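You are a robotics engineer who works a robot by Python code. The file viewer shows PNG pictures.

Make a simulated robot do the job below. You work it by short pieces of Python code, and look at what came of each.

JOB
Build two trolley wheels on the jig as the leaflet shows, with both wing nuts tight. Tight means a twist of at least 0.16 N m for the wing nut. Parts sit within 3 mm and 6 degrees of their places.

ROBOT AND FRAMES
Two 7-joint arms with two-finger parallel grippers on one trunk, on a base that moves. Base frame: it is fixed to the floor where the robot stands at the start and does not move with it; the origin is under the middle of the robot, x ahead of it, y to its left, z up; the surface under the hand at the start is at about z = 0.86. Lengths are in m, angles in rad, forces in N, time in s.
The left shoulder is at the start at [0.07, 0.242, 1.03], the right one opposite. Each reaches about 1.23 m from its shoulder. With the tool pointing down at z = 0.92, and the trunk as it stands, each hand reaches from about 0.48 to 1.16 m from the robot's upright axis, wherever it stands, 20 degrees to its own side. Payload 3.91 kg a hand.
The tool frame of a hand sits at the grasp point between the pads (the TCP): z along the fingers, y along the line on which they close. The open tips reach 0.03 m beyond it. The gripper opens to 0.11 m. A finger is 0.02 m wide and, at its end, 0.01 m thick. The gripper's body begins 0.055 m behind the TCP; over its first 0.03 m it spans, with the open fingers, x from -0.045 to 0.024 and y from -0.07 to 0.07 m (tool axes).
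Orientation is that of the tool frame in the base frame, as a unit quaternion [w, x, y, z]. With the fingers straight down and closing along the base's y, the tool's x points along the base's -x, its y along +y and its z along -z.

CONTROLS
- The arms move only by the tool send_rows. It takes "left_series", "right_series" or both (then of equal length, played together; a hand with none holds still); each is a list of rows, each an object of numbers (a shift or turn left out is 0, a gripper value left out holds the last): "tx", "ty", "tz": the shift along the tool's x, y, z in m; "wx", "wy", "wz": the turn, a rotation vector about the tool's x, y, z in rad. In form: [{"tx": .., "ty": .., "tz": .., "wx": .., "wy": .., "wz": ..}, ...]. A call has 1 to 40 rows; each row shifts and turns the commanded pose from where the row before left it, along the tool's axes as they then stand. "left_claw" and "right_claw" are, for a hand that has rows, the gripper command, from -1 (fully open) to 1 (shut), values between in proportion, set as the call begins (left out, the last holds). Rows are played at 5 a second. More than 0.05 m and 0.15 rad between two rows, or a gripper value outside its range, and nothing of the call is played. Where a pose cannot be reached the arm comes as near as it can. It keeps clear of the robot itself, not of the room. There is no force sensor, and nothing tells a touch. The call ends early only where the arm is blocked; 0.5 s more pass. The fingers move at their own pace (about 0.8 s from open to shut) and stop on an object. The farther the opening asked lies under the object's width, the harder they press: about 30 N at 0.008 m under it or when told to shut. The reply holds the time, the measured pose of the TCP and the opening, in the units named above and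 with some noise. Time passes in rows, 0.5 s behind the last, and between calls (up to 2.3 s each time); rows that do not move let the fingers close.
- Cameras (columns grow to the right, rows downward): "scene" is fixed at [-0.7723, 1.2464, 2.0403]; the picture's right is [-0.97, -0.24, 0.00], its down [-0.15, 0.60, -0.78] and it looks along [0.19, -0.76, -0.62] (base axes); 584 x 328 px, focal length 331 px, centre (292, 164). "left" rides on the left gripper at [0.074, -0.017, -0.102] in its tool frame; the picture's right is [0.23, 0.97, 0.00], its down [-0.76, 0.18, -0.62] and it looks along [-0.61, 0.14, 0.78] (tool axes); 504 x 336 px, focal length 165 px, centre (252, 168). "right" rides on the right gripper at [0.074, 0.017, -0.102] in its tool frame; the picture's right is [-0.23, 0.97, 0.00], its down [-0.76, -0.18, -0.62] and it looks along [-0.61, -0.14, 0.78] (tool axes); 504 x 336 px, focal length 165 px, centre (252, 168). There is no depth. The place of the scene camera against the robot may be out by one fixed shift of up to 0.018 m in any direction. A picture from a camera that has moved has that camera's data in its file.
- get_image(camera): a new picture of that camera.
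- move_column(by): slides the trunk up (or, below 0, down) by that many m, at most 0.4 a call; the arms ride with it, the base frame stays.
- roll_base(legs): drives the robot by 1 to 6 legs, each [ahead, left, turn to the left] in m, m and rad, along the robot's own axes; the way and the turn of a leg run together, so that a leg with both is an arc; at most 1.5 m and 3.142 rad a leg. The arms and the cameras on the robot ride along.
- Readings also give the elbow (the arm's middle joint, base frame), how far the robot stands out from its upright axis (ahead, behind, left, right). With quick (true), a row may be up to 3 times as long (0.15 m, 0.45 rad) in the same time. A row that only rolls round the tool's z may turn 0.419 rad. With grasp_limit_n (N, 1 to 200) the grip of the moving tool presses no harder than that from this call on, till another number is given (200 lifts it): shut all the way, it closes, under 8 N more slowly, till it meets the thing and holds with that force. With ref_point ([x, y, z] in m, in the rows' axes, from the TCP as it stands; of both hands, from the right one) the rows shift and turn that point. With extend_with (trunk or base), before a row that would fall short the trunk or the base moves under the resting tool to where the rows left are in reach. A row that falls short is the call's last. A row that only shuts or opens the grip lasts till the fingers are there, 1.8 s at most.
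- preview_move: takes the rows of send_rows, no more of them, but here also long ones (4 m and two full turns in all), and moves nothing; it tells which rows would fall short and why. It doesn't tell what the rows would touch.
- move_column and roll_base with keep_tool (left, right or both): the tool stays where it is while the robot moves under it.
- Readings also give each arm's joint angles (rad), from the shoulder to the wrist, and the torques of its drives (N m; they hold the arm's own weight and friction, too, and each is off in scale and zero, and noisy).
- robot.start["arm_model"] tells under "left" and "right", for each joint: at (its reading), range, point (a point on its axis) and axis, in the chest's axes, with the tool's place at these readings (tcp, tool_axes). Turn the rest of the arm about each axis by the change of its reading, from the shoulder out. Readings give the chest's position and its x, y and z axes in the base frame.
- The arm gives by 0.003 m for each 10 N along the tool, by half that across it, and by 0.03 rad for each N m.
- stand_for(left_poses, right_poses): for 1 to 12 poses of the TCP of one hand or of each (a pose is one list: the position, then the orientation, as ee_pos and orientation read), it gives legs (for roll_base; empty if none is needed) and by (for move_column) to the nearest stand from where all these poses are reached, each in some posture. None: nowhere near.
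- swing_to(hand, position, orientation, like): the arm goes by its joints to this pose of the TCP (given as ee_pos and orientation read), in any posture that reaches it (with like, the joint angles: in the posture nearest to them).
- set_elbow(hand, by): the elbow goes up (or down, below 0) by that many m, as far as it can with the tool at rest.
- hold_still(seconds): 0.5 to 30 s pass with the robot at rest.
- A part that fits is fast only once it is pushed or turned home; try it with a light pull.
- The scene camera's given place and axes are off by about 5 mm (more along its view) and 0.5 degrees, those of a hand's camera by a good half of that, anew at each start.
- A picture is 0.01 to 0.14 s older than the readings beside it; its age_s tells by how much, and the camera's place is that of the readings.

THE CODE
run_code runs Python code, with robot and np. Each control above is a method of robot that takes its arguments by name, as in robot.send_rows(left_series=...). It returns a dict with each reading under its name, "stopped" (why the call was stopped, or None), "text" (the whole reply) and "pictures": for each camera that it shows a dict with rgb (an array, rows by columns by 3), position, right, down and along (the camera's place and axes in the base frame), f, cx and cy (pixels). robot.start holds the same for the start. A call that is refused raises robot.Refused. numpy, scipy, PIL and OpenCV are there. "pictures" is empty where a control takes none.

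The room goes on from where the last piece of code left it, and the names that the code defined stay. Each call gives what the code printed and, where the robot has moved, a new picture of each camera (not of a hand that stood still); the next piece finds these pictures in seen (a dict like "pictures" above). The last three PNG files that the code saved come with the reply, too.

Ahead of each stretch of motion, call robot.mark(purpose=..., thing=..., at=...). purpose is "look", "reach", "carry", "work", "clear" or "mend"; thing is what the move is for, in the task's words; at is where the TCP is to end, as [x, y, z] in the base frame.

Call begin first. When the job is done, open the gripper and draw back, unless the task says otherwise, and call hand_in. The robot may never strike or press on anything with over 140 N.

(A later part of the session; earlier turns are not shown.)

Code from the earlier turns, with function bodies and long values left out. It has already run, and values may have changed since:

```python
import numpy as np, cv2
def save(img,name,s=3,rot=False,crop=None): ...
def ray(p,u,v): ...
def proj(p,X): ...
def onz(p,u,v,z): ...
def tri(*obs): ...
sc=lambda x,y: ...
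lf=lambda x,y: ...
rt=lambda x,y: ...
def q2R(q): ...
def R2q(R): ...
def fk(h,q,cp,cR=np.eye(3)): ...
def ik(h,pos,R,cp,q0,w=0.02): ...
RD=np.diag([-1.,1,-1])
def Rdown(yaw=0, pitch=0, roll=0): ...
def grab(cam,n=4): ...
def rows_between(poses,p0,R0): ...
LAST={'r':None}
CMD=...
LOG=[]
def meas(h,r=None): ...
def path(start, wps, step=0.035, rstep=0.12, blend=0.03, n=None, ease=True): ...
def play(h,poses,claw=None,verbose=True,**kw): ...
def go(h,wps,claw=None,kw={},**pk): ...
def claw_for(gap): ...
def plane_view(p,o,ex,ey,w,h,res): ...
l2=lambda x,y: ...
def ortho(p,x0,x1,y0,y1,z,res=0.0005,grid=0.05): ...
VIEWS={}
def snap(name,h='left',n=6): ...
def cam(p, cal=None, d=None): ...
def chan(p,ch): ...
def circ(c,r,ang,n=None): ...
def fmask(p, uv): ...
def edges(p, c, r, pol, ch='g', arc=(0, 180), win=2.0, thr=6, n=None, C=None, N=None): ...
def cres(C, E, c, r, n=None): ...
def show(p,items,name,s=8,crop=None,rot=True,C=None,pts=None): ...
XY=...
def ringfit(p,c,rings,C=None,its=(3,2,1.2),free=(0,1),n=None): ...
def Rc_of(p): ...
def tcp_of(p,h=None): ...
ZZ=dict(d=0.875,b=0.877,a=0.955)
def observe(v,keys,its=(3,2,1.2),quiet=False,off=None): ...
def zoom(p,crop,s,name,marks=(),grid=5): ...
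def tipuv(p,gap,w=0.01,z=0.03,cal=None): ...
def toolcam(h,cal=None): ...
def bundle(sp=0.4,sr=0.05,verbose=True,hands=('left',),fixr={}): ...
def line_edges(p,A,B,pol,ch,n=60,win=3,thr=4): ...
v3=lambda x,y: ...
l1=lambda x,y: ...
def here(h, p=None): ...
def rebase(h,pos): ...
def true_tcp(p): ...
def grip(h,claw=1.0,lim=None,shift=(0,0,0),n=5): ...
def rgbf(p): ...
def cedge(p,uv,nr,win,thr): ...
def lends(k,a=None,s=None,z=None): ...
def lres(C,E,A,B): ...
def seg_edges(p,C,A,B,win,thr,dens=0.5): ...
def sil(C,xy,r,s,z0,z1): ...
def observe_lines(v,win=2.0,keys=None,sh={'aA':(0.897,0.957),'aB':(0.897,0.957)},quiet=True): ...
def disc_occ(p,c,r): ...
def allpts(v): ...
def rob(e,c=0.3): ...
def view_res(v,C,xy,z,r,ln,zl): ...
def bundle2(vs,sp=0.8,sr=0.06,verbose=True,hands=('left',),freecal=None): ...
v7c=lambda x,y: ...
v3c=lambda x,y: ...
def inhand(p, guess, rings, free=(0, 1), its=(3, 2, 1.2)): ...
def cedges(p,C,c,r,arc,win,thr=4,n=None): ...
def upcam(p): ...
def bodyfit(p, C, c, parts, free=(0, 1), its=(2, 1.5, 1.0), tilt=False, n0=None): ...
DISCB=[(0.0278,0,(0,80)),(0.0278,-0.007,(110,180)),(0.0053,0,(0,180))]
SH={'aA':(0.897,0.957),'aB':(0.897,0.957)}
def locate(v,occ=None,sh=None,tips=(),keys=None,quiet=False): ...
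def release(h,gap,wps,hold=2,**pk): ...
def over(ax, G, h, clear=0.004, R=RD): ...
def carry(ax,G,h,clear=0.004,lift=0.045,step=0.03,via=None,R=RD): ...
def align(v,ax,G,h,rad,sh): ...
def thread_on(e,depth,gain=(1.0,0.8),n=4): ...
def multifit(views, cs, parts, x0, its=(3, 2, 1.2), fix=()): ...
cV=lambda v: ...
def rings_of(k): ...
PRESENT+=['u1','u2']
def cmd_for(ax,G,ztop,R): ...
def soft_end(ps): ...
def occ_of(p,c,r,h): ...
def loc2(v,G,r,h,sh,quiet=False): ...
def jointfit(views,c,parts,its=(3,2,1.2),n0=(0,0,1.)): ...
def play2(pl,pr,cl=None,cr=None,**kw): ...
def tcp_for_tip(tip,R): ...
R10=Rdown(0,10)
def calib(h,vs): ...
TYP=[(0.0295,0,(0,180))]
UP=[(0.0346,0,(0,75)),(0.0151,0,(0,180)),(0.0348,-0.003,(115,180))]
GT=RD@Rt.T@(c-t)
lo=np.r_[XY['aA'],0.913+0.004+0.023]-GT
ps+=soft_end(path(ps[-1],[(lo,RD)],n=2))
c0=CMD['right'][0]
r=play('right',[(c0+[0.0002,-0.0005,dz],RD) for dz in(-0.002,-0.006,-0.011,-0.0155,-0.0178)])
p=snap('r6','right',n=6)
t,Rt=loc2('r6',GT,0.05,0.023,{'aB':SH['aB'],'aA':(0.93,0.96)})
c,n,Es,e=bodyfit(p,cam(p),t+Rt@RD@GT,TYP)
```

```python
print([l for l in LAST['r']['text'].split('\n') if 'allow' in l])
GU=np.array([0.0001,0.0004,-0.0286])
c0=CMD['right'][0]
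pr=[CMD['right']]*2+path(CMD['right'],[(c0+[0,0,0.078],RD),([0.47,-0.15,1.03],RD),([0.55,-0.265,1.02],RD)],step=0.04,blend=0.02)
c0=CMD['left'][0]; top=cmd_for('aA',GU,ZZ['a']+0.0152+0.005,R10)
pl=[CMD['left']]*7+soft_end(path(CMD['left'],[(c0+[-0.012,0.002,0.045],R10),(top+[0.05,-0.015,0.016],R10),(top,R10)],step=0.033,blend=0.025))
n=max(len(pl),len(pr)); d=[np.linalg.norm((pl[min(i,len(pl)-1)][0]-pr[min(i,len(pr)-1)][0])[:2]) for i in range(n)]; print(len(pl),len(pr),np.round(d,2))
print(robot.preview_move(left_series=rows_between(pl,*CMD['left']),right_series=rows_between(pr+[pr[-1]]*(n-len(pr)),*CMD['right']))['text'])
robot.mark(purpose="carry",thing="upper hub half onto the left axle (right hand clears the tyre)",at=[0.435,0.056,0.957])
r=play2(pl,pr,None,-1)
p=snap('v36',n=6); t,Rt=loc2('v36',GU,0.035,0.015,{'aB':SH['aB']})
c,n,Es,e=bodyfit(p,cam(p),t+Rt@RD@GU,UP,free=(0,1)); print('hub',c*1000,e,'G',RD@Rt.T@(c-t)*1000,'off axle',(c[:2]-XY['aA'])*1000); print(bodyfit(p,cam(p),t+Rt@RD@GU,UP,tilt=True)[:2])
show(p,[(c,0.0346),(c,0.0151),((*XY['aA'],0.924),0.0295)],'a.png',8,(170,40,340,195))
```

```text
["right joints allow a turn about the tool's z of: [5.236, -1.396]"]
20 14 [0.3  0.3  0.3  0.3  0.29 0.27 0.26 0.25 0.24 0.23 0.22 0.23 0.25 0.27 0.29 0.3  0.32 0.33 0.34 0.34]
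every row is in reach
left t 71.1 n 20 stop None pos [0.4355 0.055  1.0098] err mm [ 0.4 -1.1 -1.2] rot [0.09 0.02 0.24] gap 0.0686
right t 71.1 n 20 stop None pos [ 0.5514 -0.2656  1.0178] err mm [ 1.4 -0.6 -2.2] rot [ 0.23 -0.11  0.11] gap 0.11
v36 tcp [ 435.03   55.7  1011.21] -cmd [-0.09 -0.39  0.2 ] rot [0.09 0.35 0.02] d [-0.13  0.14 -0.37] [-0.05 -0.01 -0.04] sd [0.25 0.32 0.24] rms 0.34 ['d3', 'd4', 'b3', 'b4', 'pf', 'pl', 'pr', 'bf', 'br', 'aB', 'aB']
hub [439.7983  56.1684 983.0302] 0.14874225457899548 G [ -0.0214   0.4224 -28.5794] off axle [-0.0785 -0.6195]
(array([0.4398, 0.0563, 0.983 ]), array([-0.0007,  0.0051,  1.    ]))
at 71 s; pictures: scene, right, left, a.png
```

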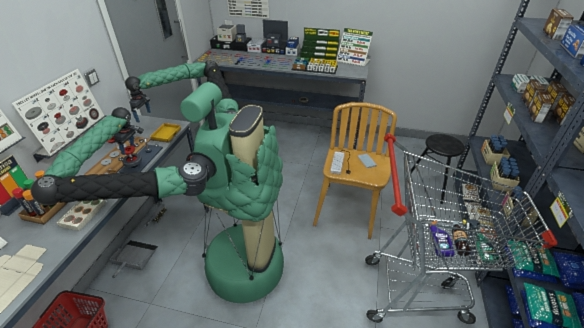

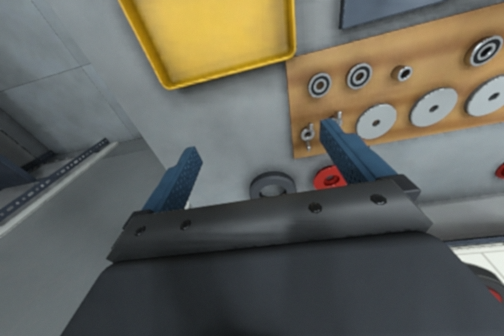

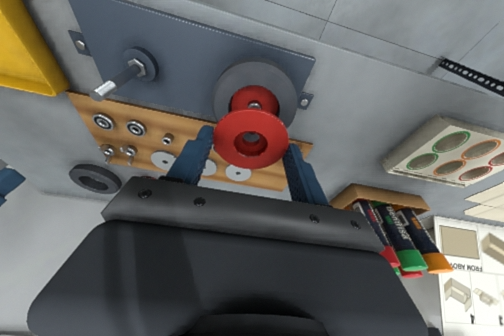

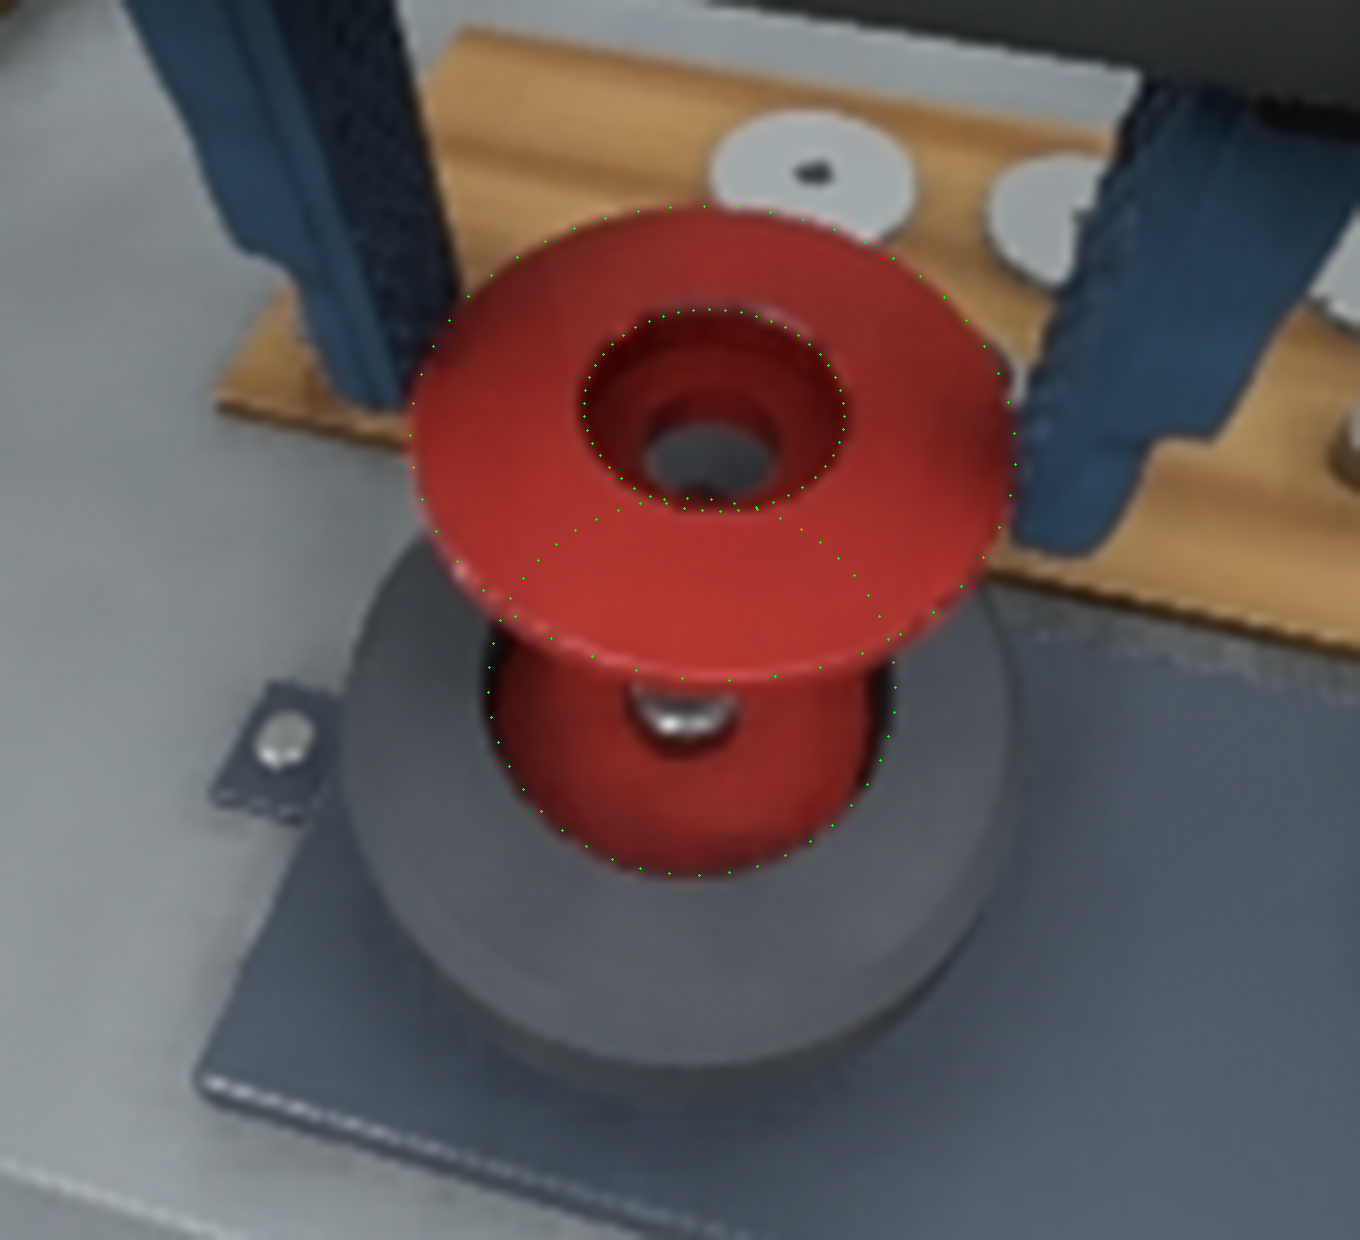

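```python
c0=CMD['left'][0]
r=play('left',path(CMD['left'],[(c0+[0,0.0010,-0.006],R10),(c0+[0.0003,0.0012,-0.0405],R10)],step=0.011,blend=0.001))
p=snap('v37',n=6); t,Rt=loc2('v37',GU,0.05,0.03,{'aB':SH['aB']})
c,n,Es,e=bodyfit(p,cam(p),t+Rt@RD@GU,UP,free=(0,1)); print('hub',c*1000,e,'G',RD@Rt.T@(c-t)*1000,'off axle',(c[:2]-XY['aA'])*1000)
ct,n,Es,e=bodyfit(p,cam(p),[*XY['aA'],0.924],[(0.0495,-0.0185,(115,180))],its=(3,2,1.2)); print('tyre',ct*1000,e)
show(p,[(c,0.0346),(c,0.0151),((*XY['aA'],0.924),0.0295),((*XY['aA'],ZZ['a']),0.0047)],'a.png',8,(170,60,340,195))
```

```text
left t 72.5 n 5 stop None pos [0.4362 0.0565 0.9705] err mm [ 0.8 -0.8 -0. ] rot [0.09 0.13 0.24] gap 0.0686
v37 tcp [435.24  57.47 970.94] -cmd [-0.17  0.18  0.43] rot [ 0.09  0.42 -0.04] d [-0.02  1.39 -0.63] [-0.06 -0.03 -0.07] sd [0.25 0.31 0.22] rms 0.28 ['b3', 'b4', 'pf', 'pl', 'pr', 'br', 'aB', 'aB']
hub [440.0385  57.9493 942.7579] 0.17901288586636435 G [  0.0399   0.4409 -28.5899] off axle [0.1617 1.1614]
tyre [439.5315  57.201  924.    ] 0.06293639353366391
at 73 s; pictures: scene, left, a.png
```

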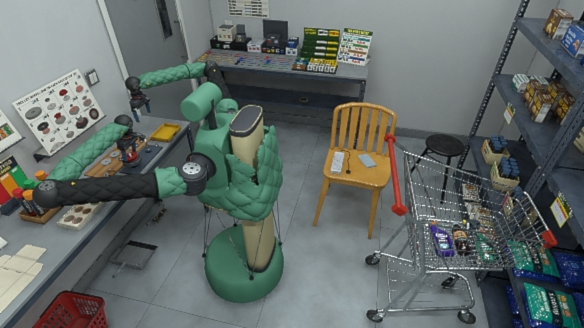

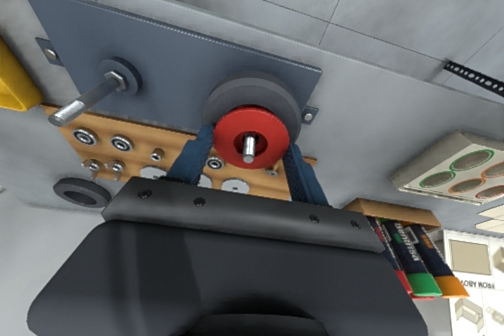

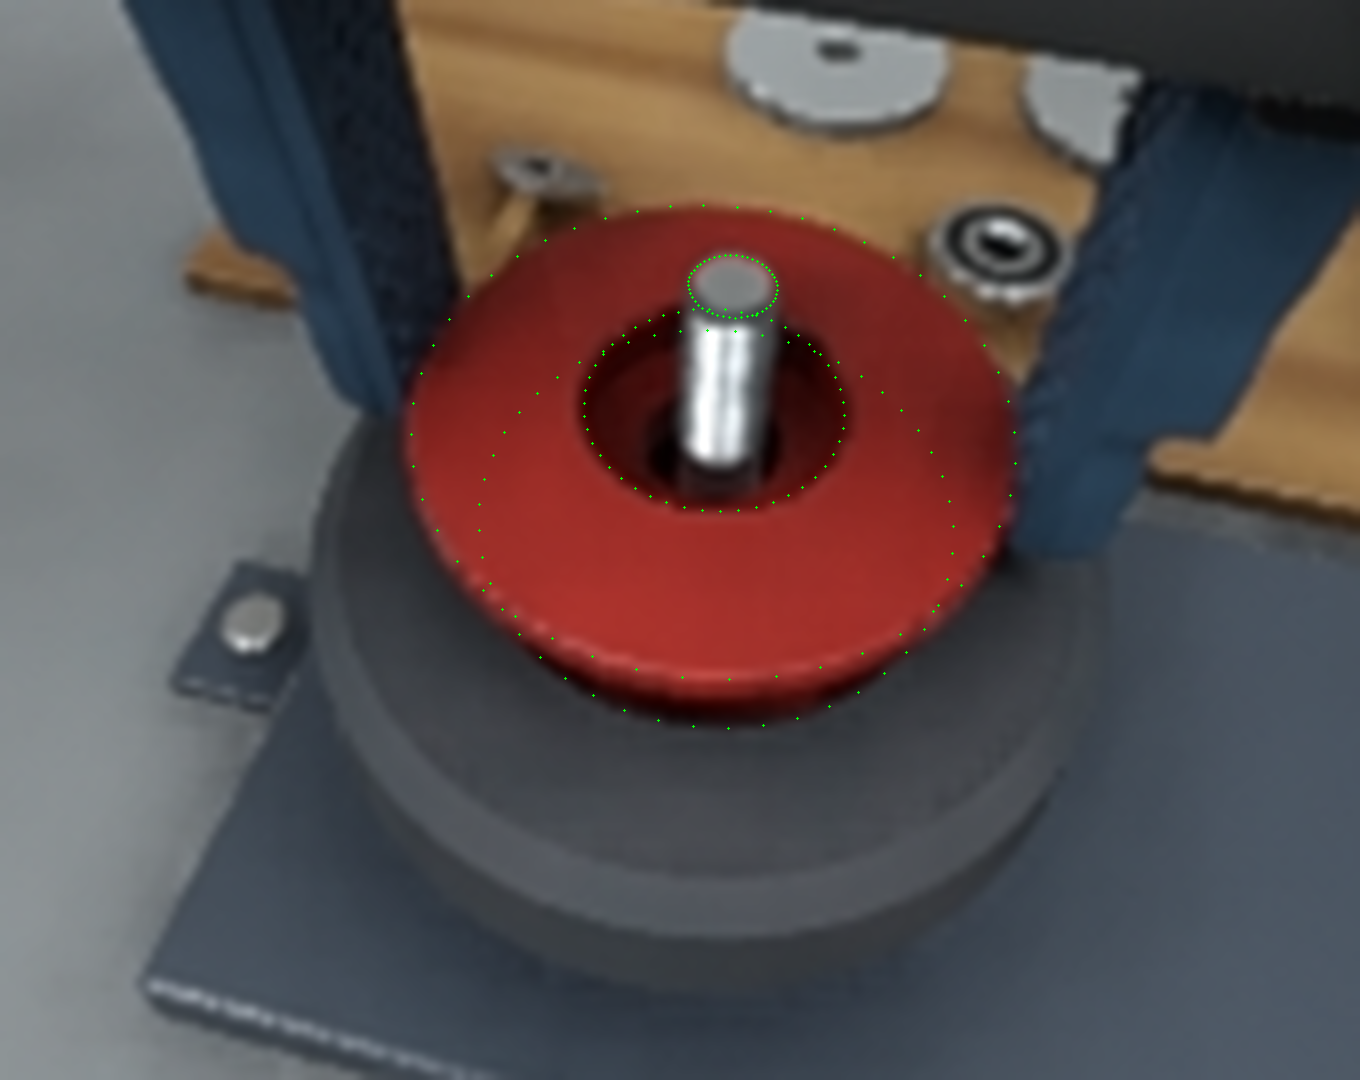

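```python
c0=CMD['left'][0]
r=play('left',[(c0+[-0.0003,-0.0007,dz],R10) for dz in(-0.001,-0.0045,-0.009,-0.0125)])
p=snap('v38',n=6); t,Rt=loc2('v38',GU,0.05,0.03,{'aB':SH['aB']})
c,n,Es,e=bodyfit(p,cam(p),t+Rt@RD@GU,UP[:2],free=(0,1),tilt=True); print('hub',c*1000,n,e,'G',RD@Rt.T@(c-t)*1000,'off axle',(c[:2]-XY['aA'])*1000); print(r['left_joint torques'],LOG[-2][2]['left_joint torques'])
show(p,[(c,0.0346),(c,0.0151)],'a.png',7,(170,60,340,195))
```

```text
left t 73.6 n 4 stop None pos [0.4352 0.0549 0.9589] err mm [ 0.1 -1.7  0.9] rot [0.09 0.02 0.24] gap 0.0686
v38 tcp [434.67  56.24 960.27] -cmd [-0.44 -0.35  2.25] rot [ 0.04  0.31 -0.01] d [0.36 0.88 1.04] [-0.04 -0.04 -0.05] sd [0.25 0.28 0.2 ] rms 0.29 ['b3', 'b4', 'pf', 'pl', 'pr', 'br', 'aB', 'aB']
hub [439.765   56.4973 932.0915] [-0.0691 -0.0268  0.9972] 0.258809536918217 G [  0.2746   0.2399 -28.6297] off axle [-0.1118 -0.2907]
[42.25, -4.21, 13.02, -2.9, 0.23, 0.25, 0.09] [41.34, -4.09, 12.91, -3.87, 0.04, 0.18, 0.01]
at 74 s; pictures: scene, left, a.png
```

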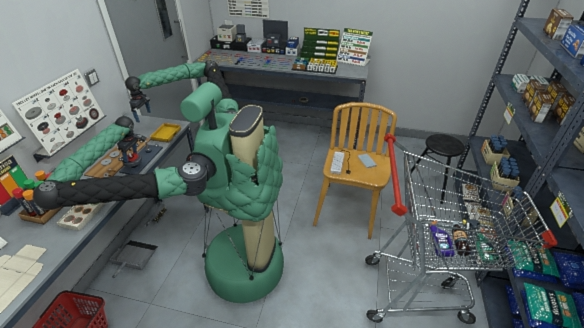

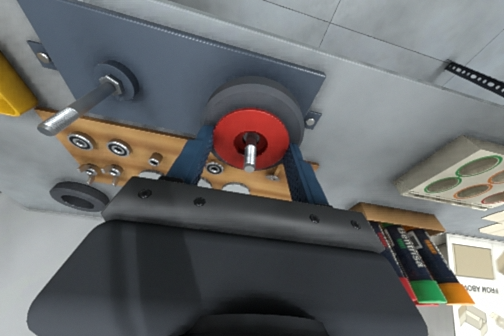

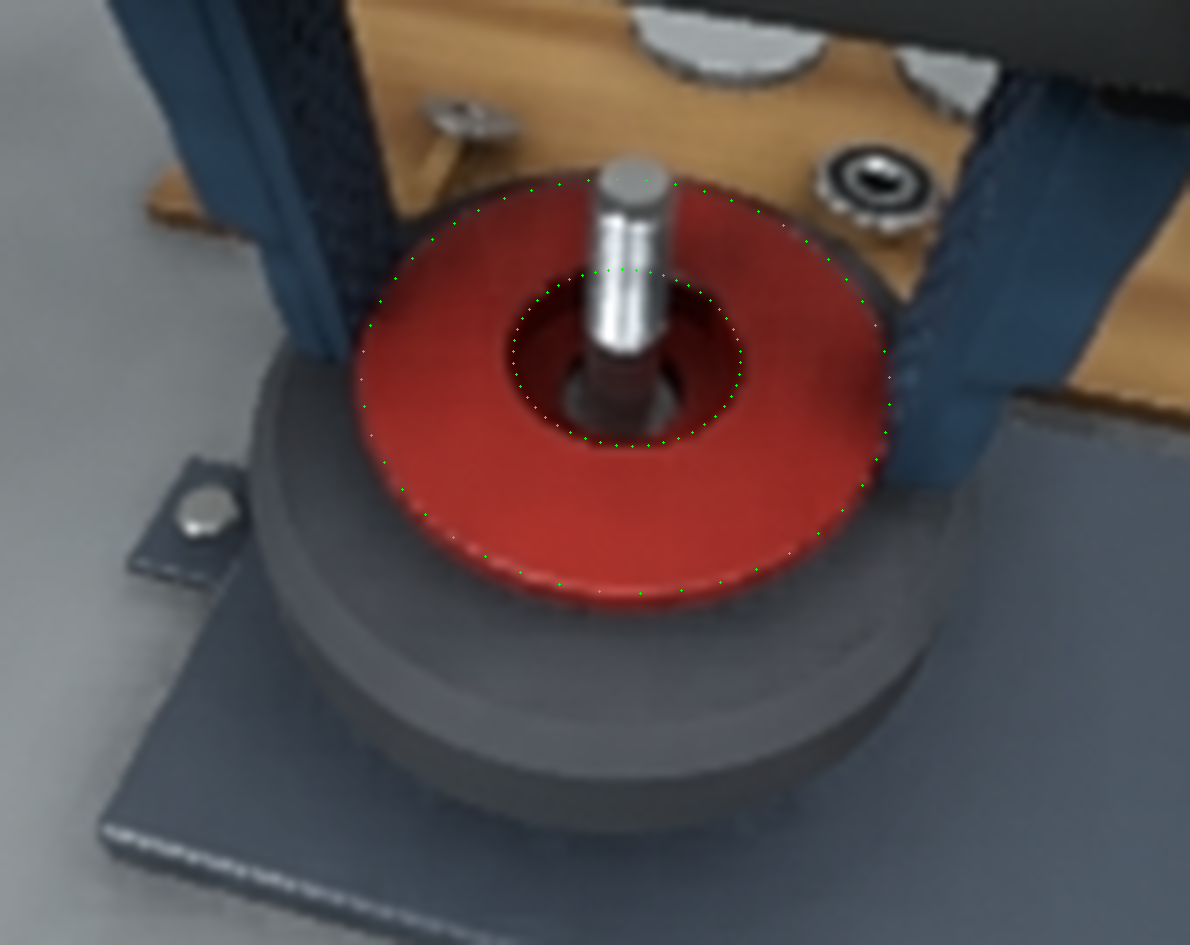

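```python
c0=CMD['left'][0]
robot.mark(purpose="clear",thing="upper hub half",at=[0.492,0.048,0.985])
r=release('left',0.082,[(c0+[0,0,0.02],R10),([0.492,0.048,0.985],Rdown(0,4))],step=0.03,blend=0.015,hold=2)
p=snap('v39',n=6); t,Rt=loc2('v39',np.r_[XY['aA'],0.924]-meas('left')[0],0.001,0.001,{'aB':SH['aB']})
c,n,Es,e=bodyfit(p,cam(p),[*XY['aA'],0.928],[(0.0349,-0.0008,(15,180)),(0.0153,0,(40,180))],free=(0,1,2),its=(3,2,1.2),tilt=True); print('hub',c*1000,np.degrees(n[:2]),e)
show(p,[(c,0.0349,n),(c,0.0153,n)],'a.png',7,(180,0,360,160))
```

```text
left t 75.5 n 6 stop None pos [0.4936 0.049  0.9838] err mm [ 1.6  1.  -1.2] rot [-0.    0.22  0.11] gap 0.0817
v39 tcp [492.84  48.55 984.27] -cmd [ 0.84  0.55 -0.73] rot [0.11 0.28 0.04] d [-1.61 -0.5  -0.67] [ 0.09 -0.01  0.01] sd [0.15 0.25 0.16] rms 0.28 ['d2', 'd3', 'd4', 'b2', 'b3', 'b4', 'pf', 'pl', 'pr', 'bf', 'bl', 'br', 'aB', 'aB']
hub [438.9838  57.047  928.4168] [-2.8211 -0.0267] 0.16444330973057103
at 76 s; pictures: scene, left, a.png
```

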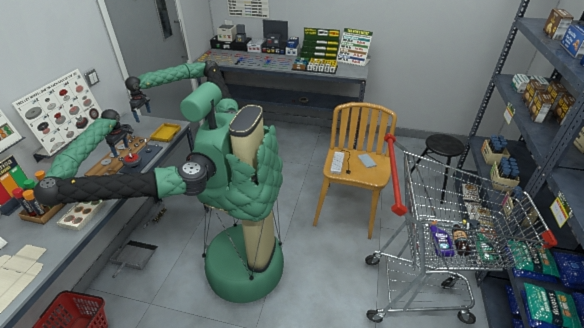

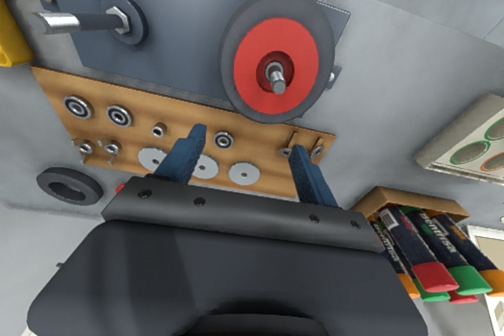

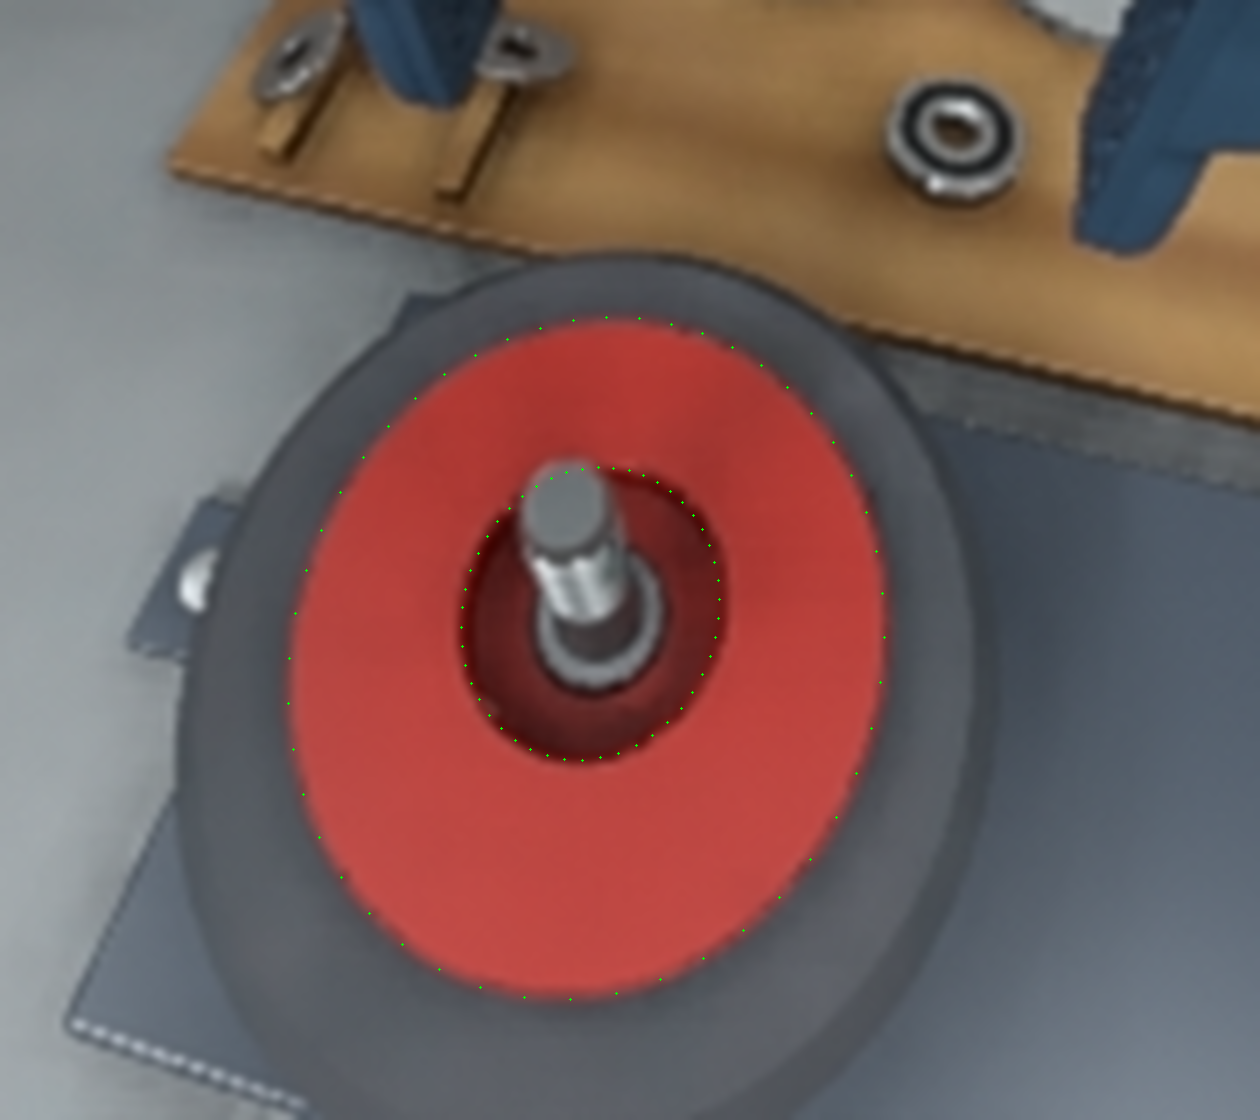

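```python
tg=np.r_[XY['b2'],0.9037]
robot.mark(purpose="reach",thing="second bearing",at=tg.round(4).tolist())
tg=tg+[0,0,0.0008]
r=play('left',soft_end(path(CMD['left'],[(tg+[-0.003,0.002,0.035],RD),(tg,RD)],step=0.028,blend=0.02)),claw_for(0.046))
p=snap('v40',n=6); t,Rt=locate('v40',sh={})
c,Es,e=ringfit(p,[*XY['b2'],ZZ['b']],rings_of('b')); print('b2',c*1000,e,'G',RD@Rt.T@(c-t)*1000)
```

```text
left t 77.2 n 7 stop None pos [0.5532 0.0184 0.9026] err mm [-0.6 -0.2 -1.9] rot [0.23 0.   0.11] gap 0.0461
v40 tcp [551.8   19.07 904.24] -cmd [-2.04  0.48 -0.26] rot [ 0.05  0.   -0.08] d [-1.42  0.29 -0.07] [ 0.03 -0.1  -0.13] sd [0.16 0.15 0.12] rms 0.32 ['b2', 'b3', 'b4', 'pf', 'bf', 'bl', 'br']
b2 [553.9698  18.6096 874.576 ] 0.10608126221053533 G [  2.177   -0.4783 -29.6658]
at 77 s; pictures: scene, left
```

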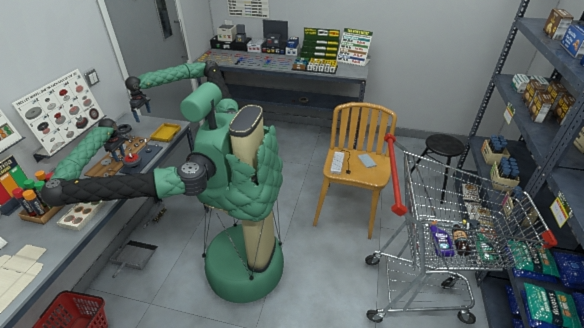

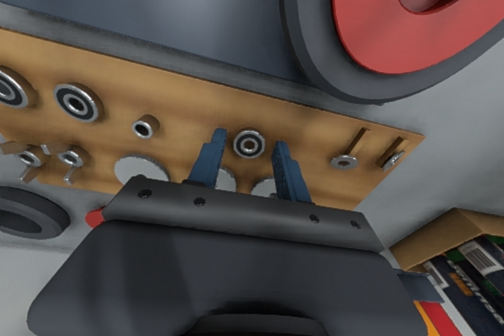

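```python
PRESENT.remove('b2')
r=grip('left',1.0,20,(0.0005,0,-0.0007),n=3)
p=snap('v41',n=6); t,Rt=locate('v41',sh={})
c,Es,e=ringfit(p,[*XY['b2'],ZZ['b']],rings_of('b')); G=RD@Rt.T@(c-t); print('b2',c*1000,e,'G',G*1000)
if 0.027<r['left_finger_gap']<0.031:
    OFF=np.array([-0.0008,0.0003,0.0])
    robot.mark(purpose="carry",thing="second bearing onto the left axle",at=[0.438,0.056,0.962])
    r=carry('aA',G,0.0092,clear=0.004,lift=0.065)
    p=snap('v42',n=6); c,Es,e_,C=inhand(p,G,rings_of('b')); print('in hand',c*1000,e_)
    t,Rt=loc2('v42',G,0.015,0.009,{'aB':SH['aB']}); e=t+Rt@RD@(G-[0,0,0.0092])-np.r_[XY['aA'],ZZ['a']]; print('hole-axle',e*1000)
```

```text
left t 78.8 n 3 stop None pos [0.5546 0.0188 0.9027] err mm [ 0.3  0.2 -1.1] rot [0.34 0.   0.23] gap 0.0291
v41 tcp [554.98  19.24 903.95] -cmd [0.64 0.66 0.15] rot [ 0.18  0.3  -0.46] d [ 0.07  1.44 -0.12] [ 0.01 -0.02 -0.42] sd [0.15 0.22 0.12] rms 0.57 ['d4', 'b3', 'b4', 'pf', 'bf', 'bl', 'br']
b2 [555.795   19.8188 874.576 ] 0.14871832882424468 G [  0.9673   0.4901 -29.3683]
left t 80.9 n 9 stop None pos [0.4409 0.056  1.0049] err mm [ 1.2  0.  -0. ] rot [0.34 0.   0.23] gap 0.0291
in hand [  0.9579   0.4961 -29.3683] 0.11922242862386193
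v42 tcp [ 440.62   56.69 1005.36] -cmd [0.91 0.69 0.42] rot [0.23 0.28 0.  ] d [0.02 0.18 0.35] [ 0.02 -0.    0.03] sd [0.25 0.31 0.21] rms 0.25 ['b3', 'b4', 'pf', 'pl', 'pr', 'bl', 'br', 'aB', 'aB']
hole-axle [1.5227 0.5461 4.4224]
at 81 s; pictures: scene, left
```

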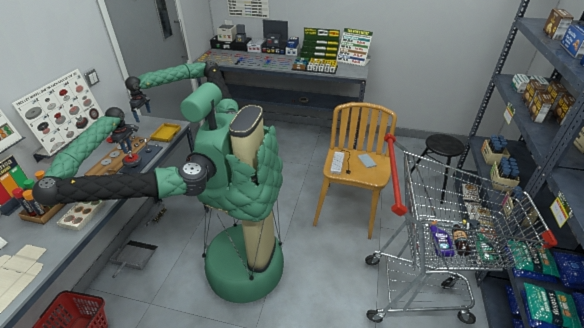

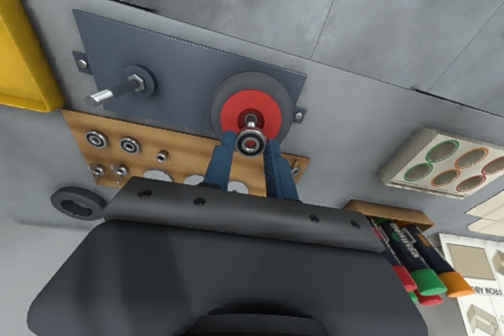

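```python
WHEELS={'aA':0.928}
def world_occ(p):
    C=cam(p); hulls=[]
    for ax,zt in WHEELS.items():
        X=np.concatenate([circ([*XY[ax],z],0.051,np.linspace(0,6.28,60)) for z in(0.9,zt)]); X=X[(X-C['position'])@C['along']>0.01]
        if len(X)>5: hulls.append(cv2.convexHull(np.clip(proj(C,X),-3000,3000).astype(np.float32)))
    return lambda uv:np.array([any(cv2.pointPolygonTest(h,(float(a),float(b)),True)>-2.5 for h in hulls) for a,b in uv],bool)
def loc2(v,G=None,r=0,h=0,sh={},quiet=False):
    p=VIEWS[v]; p['d']=np.zeros(6); t,Rt=true_tcp(p); w=world_occ(p)
    if G is None: p['occ']=w
    else:
        o=occ_of(p,t+Rt@RD@G,r,h); p['occ']=lambda uv:o(uv)|w(uv)
    ks=[k for k in PRESENT if not p['occ'](proj(cam(p),circ([*XY[k],ZZ[k[0]]],0.012,np.linspace(0,6,8)))).any()]
    return locate(v,sh=sh,keys=ks,quiet=quiet)
t,Rt=loc2('v41'); c,Es,e_=ringfit(VIEWS['v41'],[*XY['b2'],ZZ['b']],rings_of('b')); G=RD@Rt.T@(c-t); print('G',G*1000)
NV=[43]
def look(G,r,h,ax,sh,hand='left',n=5):
    v='w%d'%NV[0]; NV[0]+=1; p=snap(v,hand,n=n); t,Rt=loc2(v,G,r,h,sh)
    e=t+Rt@RD@G-[0,0,h]-np.r_[XY[ax],ZZ['a']]; print('hole-axle',(e*1000).round(2),LAST['r'][hand+'_joint torques']); return e,p,t,Rt
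def centre(e,G,r,h,ax,sh,hand='left',tol=0.0006):
    for i in range(3):
        if np.hypot(*e[:2])<tol: break
        c0,R0=CMD[hand]; play(hand,[(c0-[0.8*e[0],0.8*e[1],max(0,min(0.001,e[2]-0.003))],R0)]*2)
        e,p,t,Rt=look(G,r,h,ax,sh,hand)
    return e
SB={'aB':SH['aB']}
e=centre(e,G,0.015,0.0092,'aA',SB)
if np.hypot(*e[:2])<0.0006:
    r=thread_on(e,0.011,gain=(1,0.5)); e,p,t,Rt=look(G,0.015,0.0092,'aA',SB); print(inhand(p,G,rings_of('b'))[0]*1000)
    show(p,[],'a.png',9,(190,85,310,185))
```

```text
v41 tcp [555.01  19.24 903.95] -cmd [0.68 0.65 0.15] rot [ 0.18  0.3  -0.46] d [ 0.11  1.44 -0.13] [ 0.02 -0.02 -0.43] sd [0.15 0.23 0.12] rms 0.58 ['d4', 'b3', 'b4', 'pf', 'bf', 'bl', 'br']
G [  0.9663   0.4899 -29.3665]
left t 81.5 n 2 stop None pos [0.4391 0.0559 1.0029] err mm [ 0.6  0.3 -1. ] rot [0.34 0.   0.23] gap 0.0291
w43 tcp [ 439.15   56.26 1004.29] -cmd [0.66 0.7  0.36] rot [0.3  0.21 0.01] d [-0.37 -0.08 -0.13] [-0.04  0.02  0.02] sd [0.26 0.33 0.21] rms 0.27 ['b3', 'b4', 'pf', 'pl', 'pr', 'bl', 'br', 'aB', 'aB']
hole-axle [0.13 0.11 3.36] [42.43, -3.18, 13.72, -3.99, 0.24, 0.18, 0.06]
left t 82.6 n 4 stop None pos [0.4397 0.0558 0.9885] err mm [ 1.3  0.3 -1.1] rot [0.34 0.   0.23] gap 0.0291
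w44 tcp [439.28  56.03 990.13] -cmd [0.92 0.53 0.55] rot [0.31 0.24 0.01] d [-0.58  0.66 -0.45] [0.02 0.04 0.01] sd [0.25 0.36 0.25] rms 0.27 ['b3', 'b4', 'pf', 'pr', 'bl', 'br', 'aB', 'aB']
hole-axle [  0.24  -0.1  -10.8 ] [42.11, -4.0, 13.21, -3.21, 0.48, -0.09, 0.01]
[  0.8562   0.4863 -29.3665]
at 83 s; pictures: scene, left, a.png
```

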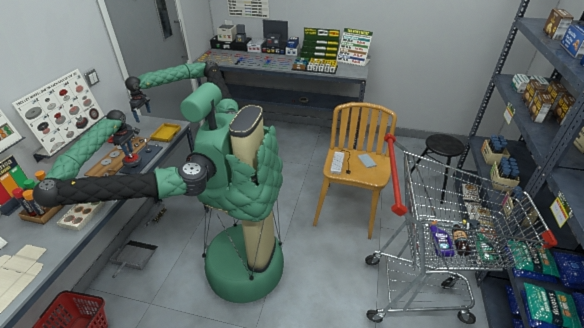

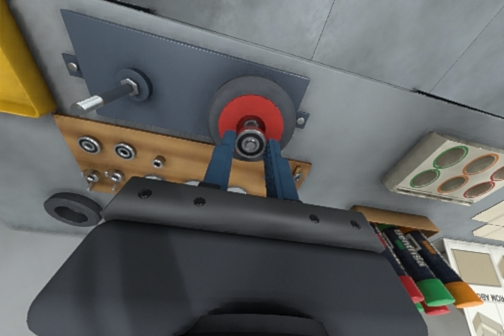

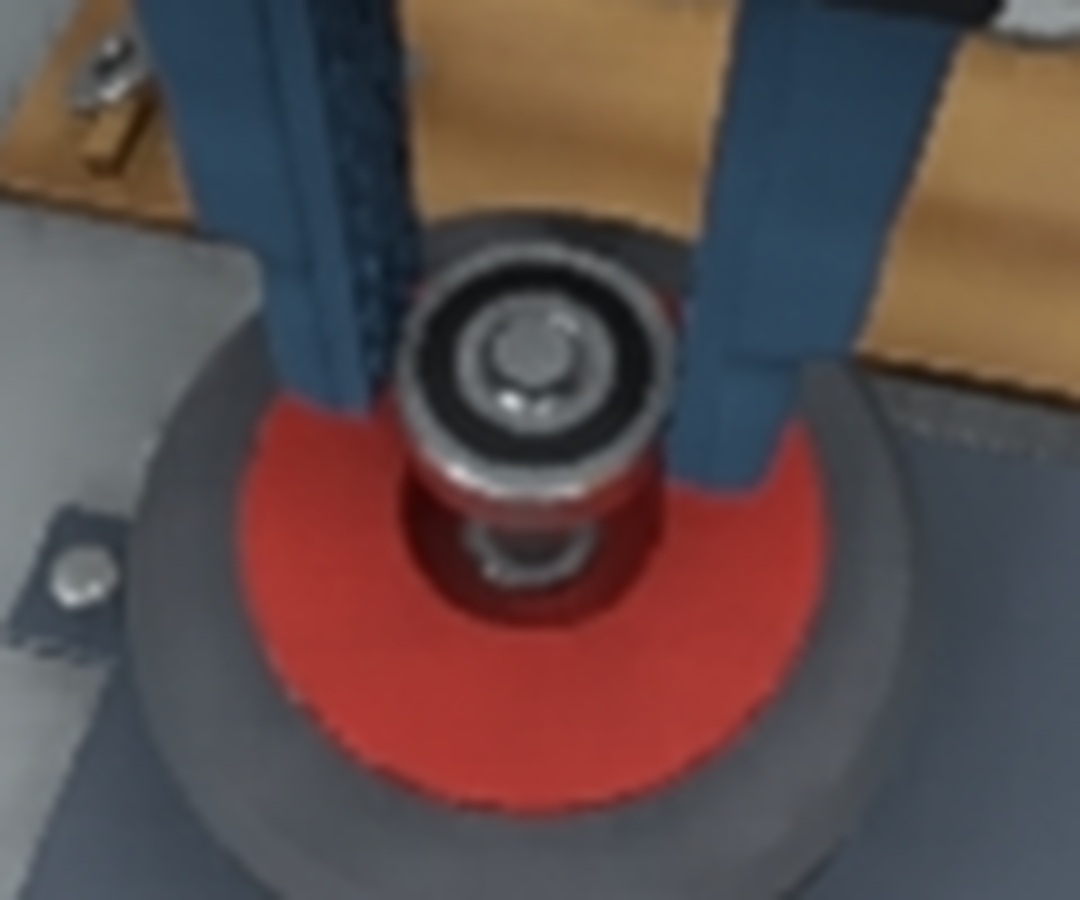

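```python
c0=CMD['left'][0]
r=play('left',[(c0+[-0.0004,0.0004,dz],RD) for dz in(-0.006,-0.014,-0.020,-0.025,-0.0288)])
e,p,t,Rt=look(G,0.015,0.0092,'aA',SB); c=inhand(p,G,rings_of('b'))[0]; print(c*1000,'top',(t+Rt@RD@c)*1000)
show(p,[],'a.png',9,(190,85,310,185))
```

```text
left t 83.9 n 5 stop None pos [0.4401 0.0548 0.9608] err mm [ 2.1 -1.1  0. ] rot [0.34 0.   0.23] gap 0.0291
w45 tcp [439.24  56.2  962.54] -cmd [1.28 0.3  1.77] rot [ 0.4   0.16 -0.06] d [-1.38  0.85 -0.47] [ 0.08 -0.03 -0.  ] sd [0.23 0.38 0.22] rms 0.29 ['b3', 'b4', 'pf', 'pr', 'bl', 'br', 'aB', 'aB']
hole-axle [  0.25   0.11 -38.39] [42.37, -4.36, 13.88, -2.15, 0.6, -0.25, 0.03]
[  0.7524   0.4479 -29.3665] top [439.9117  56.8593 933.1748]
at 84 s; pictures: scene, left, a.png
```

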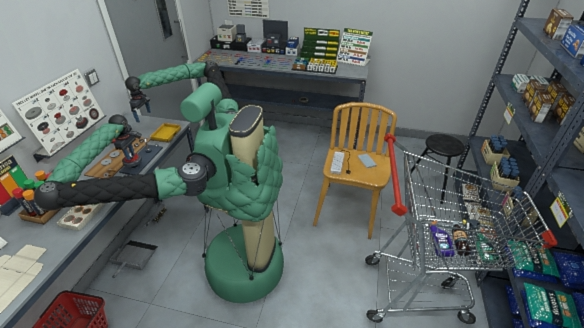

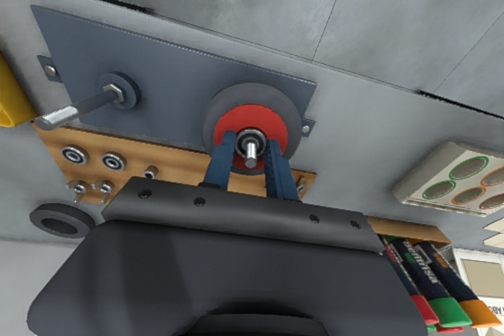

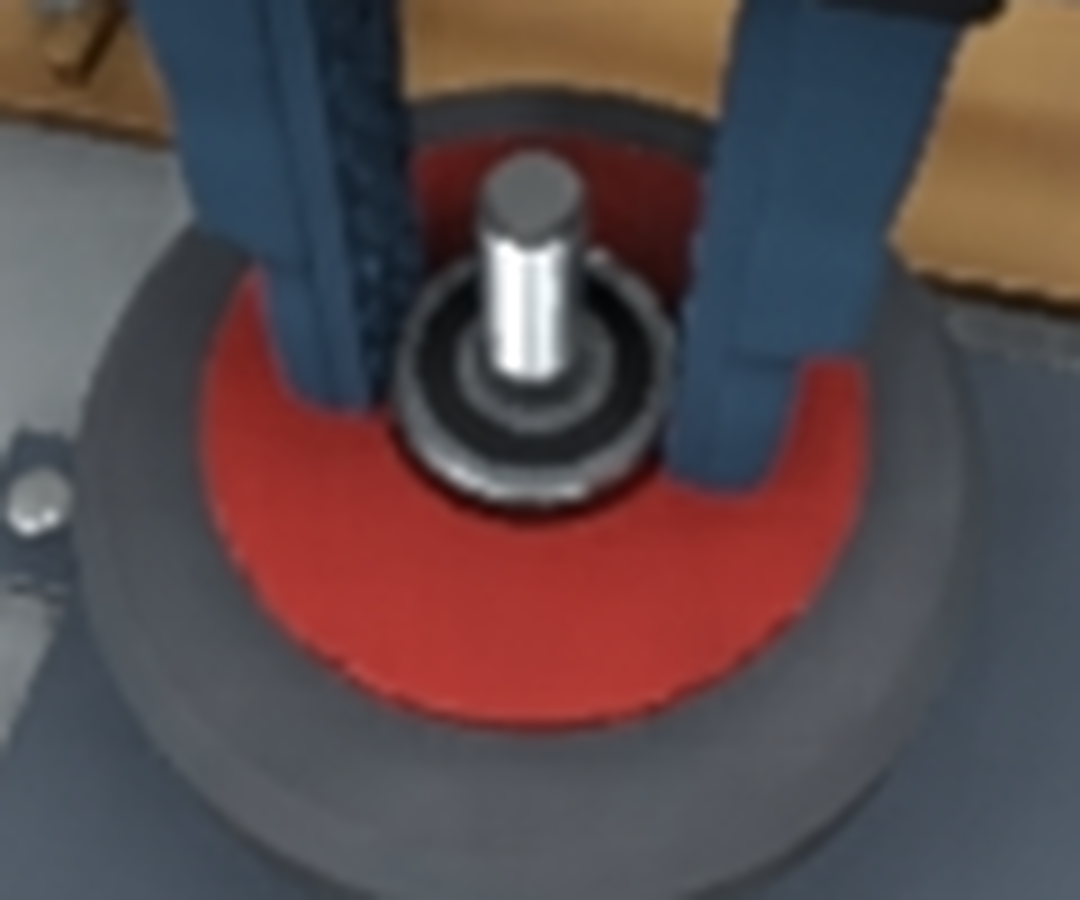

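```python
c0=CMD['left'][0]
robot.mark(purpose="clear",thing="second bearing",at=[0.492,0.06,0.985])
r=release('left',0.065,[(c0+[0,0,0.018],RD),([0.49,0.06,0.985],RD)],step=0.03,blend=0.015,hold=1)
p=snap('v46',n=6); t,Rt=loc2('v46',sh=SB)
c,Es,e=ringfit(p,[*XY['aA'],0.930],rings_of('b'),free=(0,1,2)); print('bearing top',c*1000,e)
show(p,[(c,0.015)],'a.png',7,(180,0,360,160))
if c[2]<0.9325:
    tg=np.r_[XY['d2'],0.901]
    robot.mark(purpose="reach",thing="second grey disc",at=tg.round(4).tolist())
    tg=tg+[0,0.0005,0.0008]
    r=play('left',soft_end(path(CMD['left'],[(tg+[-0.006,0,0.04],RD),(tg+[0,0,0.012],RD),(tg,RD)],step=0.028,blend=0.02)))
    p=snap('v47',n=6); t,Rt=loc2('v47')
    c,Es,e=ringfit(p,[*XY['d2'],ZZ['d']],rings_of('d')); print('d2',c*1000,e,'G',RD@Rt.T@(c-t)*1000)
```

```text
left t 85.8 n 5 stop None pos [0.4916 0.061  0.9823] err mm [ 1.6  1.  -2.7] rot [0.   0.11 0.23] gap 0.065
v46 tcp [490.65  61.73 983.95] -cmd [ 0.65  1.73 -1.05] rot [-0.03  0.21  0.01] d [-0.67 -0.53 -1.16] [-0.01  0.02  0.03] sd [0.2  0.29 0.18] rms 0.29 ['d2', 'd4', 'b3', 'b4', 'pf', 'pr', 'bl', 'br', 'aB', 'aB']
bearing top [439.421   56.8251 930.9875] 0.26283389314789973
left t 88.1 n 9 stop None pos [0.6174 0.0648 0.9016] err mm [ 0.7  1.1 -0.2] rot [0.   0.11 0.11] gap 0.065
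v47 tcp [617.11  64.29 901.53] -cmd [ 0.39  0.64 -0.27] rot [0.05 0.3  0.07] d [ 0.37  0.2  -0.1 ] [0.08 0.11 0.09] sd [0.19 0.17 0.11] rms 0.27 ['d2', 'd3', 'd4', 'u2', 'bf', 'bl']
d2 [616.6871  63.0588 872.9124] 0.2357776434980714 G [ -0.2774  -1.2528 -28.6142]
at 88 s; pictures: scene, left, a.png
```

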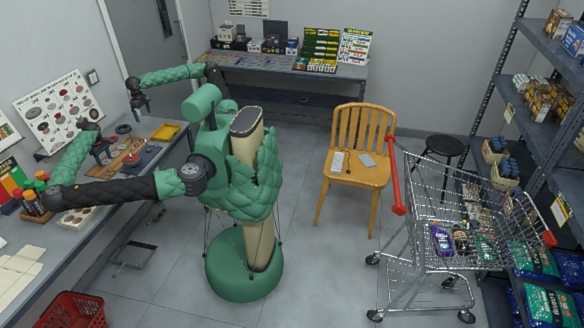

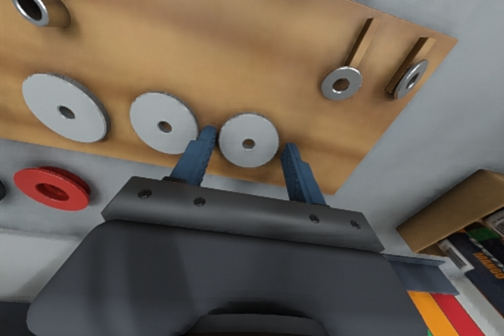

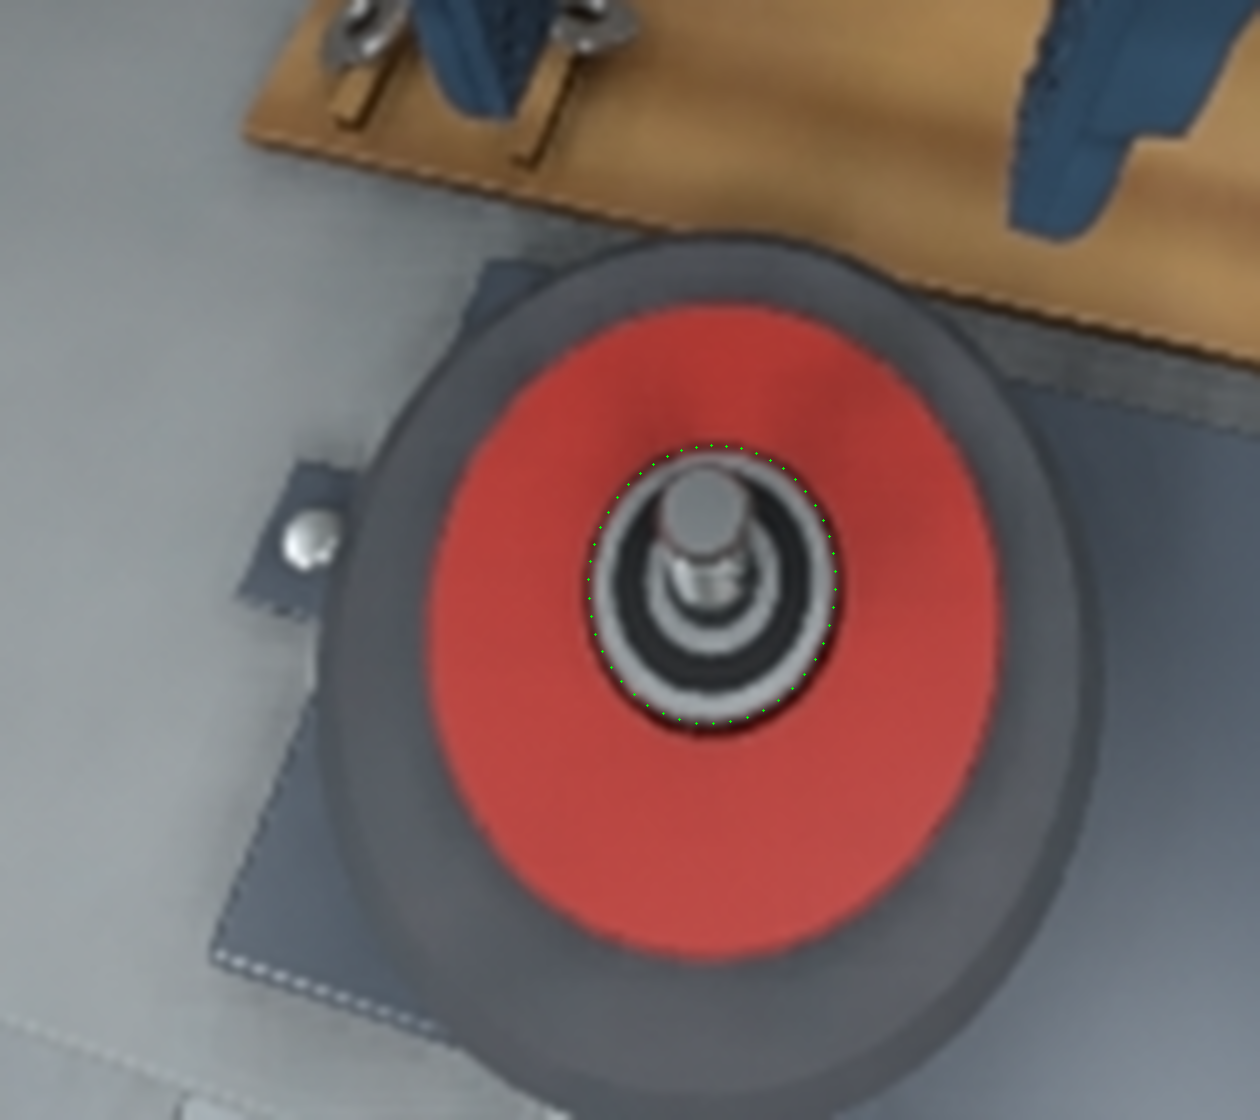

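```python
PRESENT.remove('d2')
r=grip('left',1.0,20,(0,-0.001,-0.0005),n=3)
p=snap('v48',n=6); t,Rt=loc2('v48')
c,n,Es,e=bodyfit(p,cam(p),[*XY['d2'],ZZ['d']],DISCB); G=RD@Rt.T@(c-t); print('d2',c*1000,e,'G',G*1000)
if 0.053<r['left_finger_gap']<0.057:
    OFF=np.array([0.0003,0.0006,0.0])
    robot.mark(purpose="carry",thing="second grey disc onto the left axle",at=[0.440,0.056,0.966])
    r=carry('aA',G,0.0075,clear=0.004,lift=0.06)
    e,p,t,Rt=look(G,0.028,0.0075,'aA',SB); print(bodyfit(p,upcam(p),G,DISCB[:2],tilt=True)[:2])
    e=centre(e,G,0.028,0.0075,'aA',SB)
```

```text
left t 89.1 n 3 stop None pos [0.6167 0.0642 0.8991] err mm [-0.   1.5 -2.2] rot [0.23 0.23 0.  ] gap 0.0549
v48 tcp [616.61  63.32 900.17] -cmd [-0.11  0.67 -1.13] rot [0.21 0.41 0.05] d [-0.44 -0.23  0.73] [-0.03  0.03  0.06] sd [0.17 0.18 0.1 ] rms 0.26 ['d3', 'd4', 'u2', 'bf', 'bl']
d2 [616.858   63.9912 872.9124] 0.11180535286157026 G [  0.4422   0.5712 -27.2597]
left t 91.5 n 11 stop None pos [0.4403 0.0551 1.0008] err mm [ 1.2 -0.5 -0.3] rot [0.34 0.23 0.  ] gap 0.0549
w46 tcp [ 439.6    56.09 1001.98] -cmd [0.46 0.47 0.86] rot [ 0.24  0.41 -0.02] d [0.31 1.28 0.23] [-0.02 -0.01  0.01] sd [0.29 0.46 0.57] rms 0.27 ['b3', 'b4', 'pf', 'pr', 'br', 'aB', 'aB']
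hole-axle [-0.03 -0.01  4.86] [43.15, -3.64, 13.67, -4.2, 0.34, 0.2, 0.03]
(array([ 0.0001,  0.0004, -0.0273]), array([-0.0227, -0.0033,  0.9997]))
at 92 s; pictures: scene, left
```

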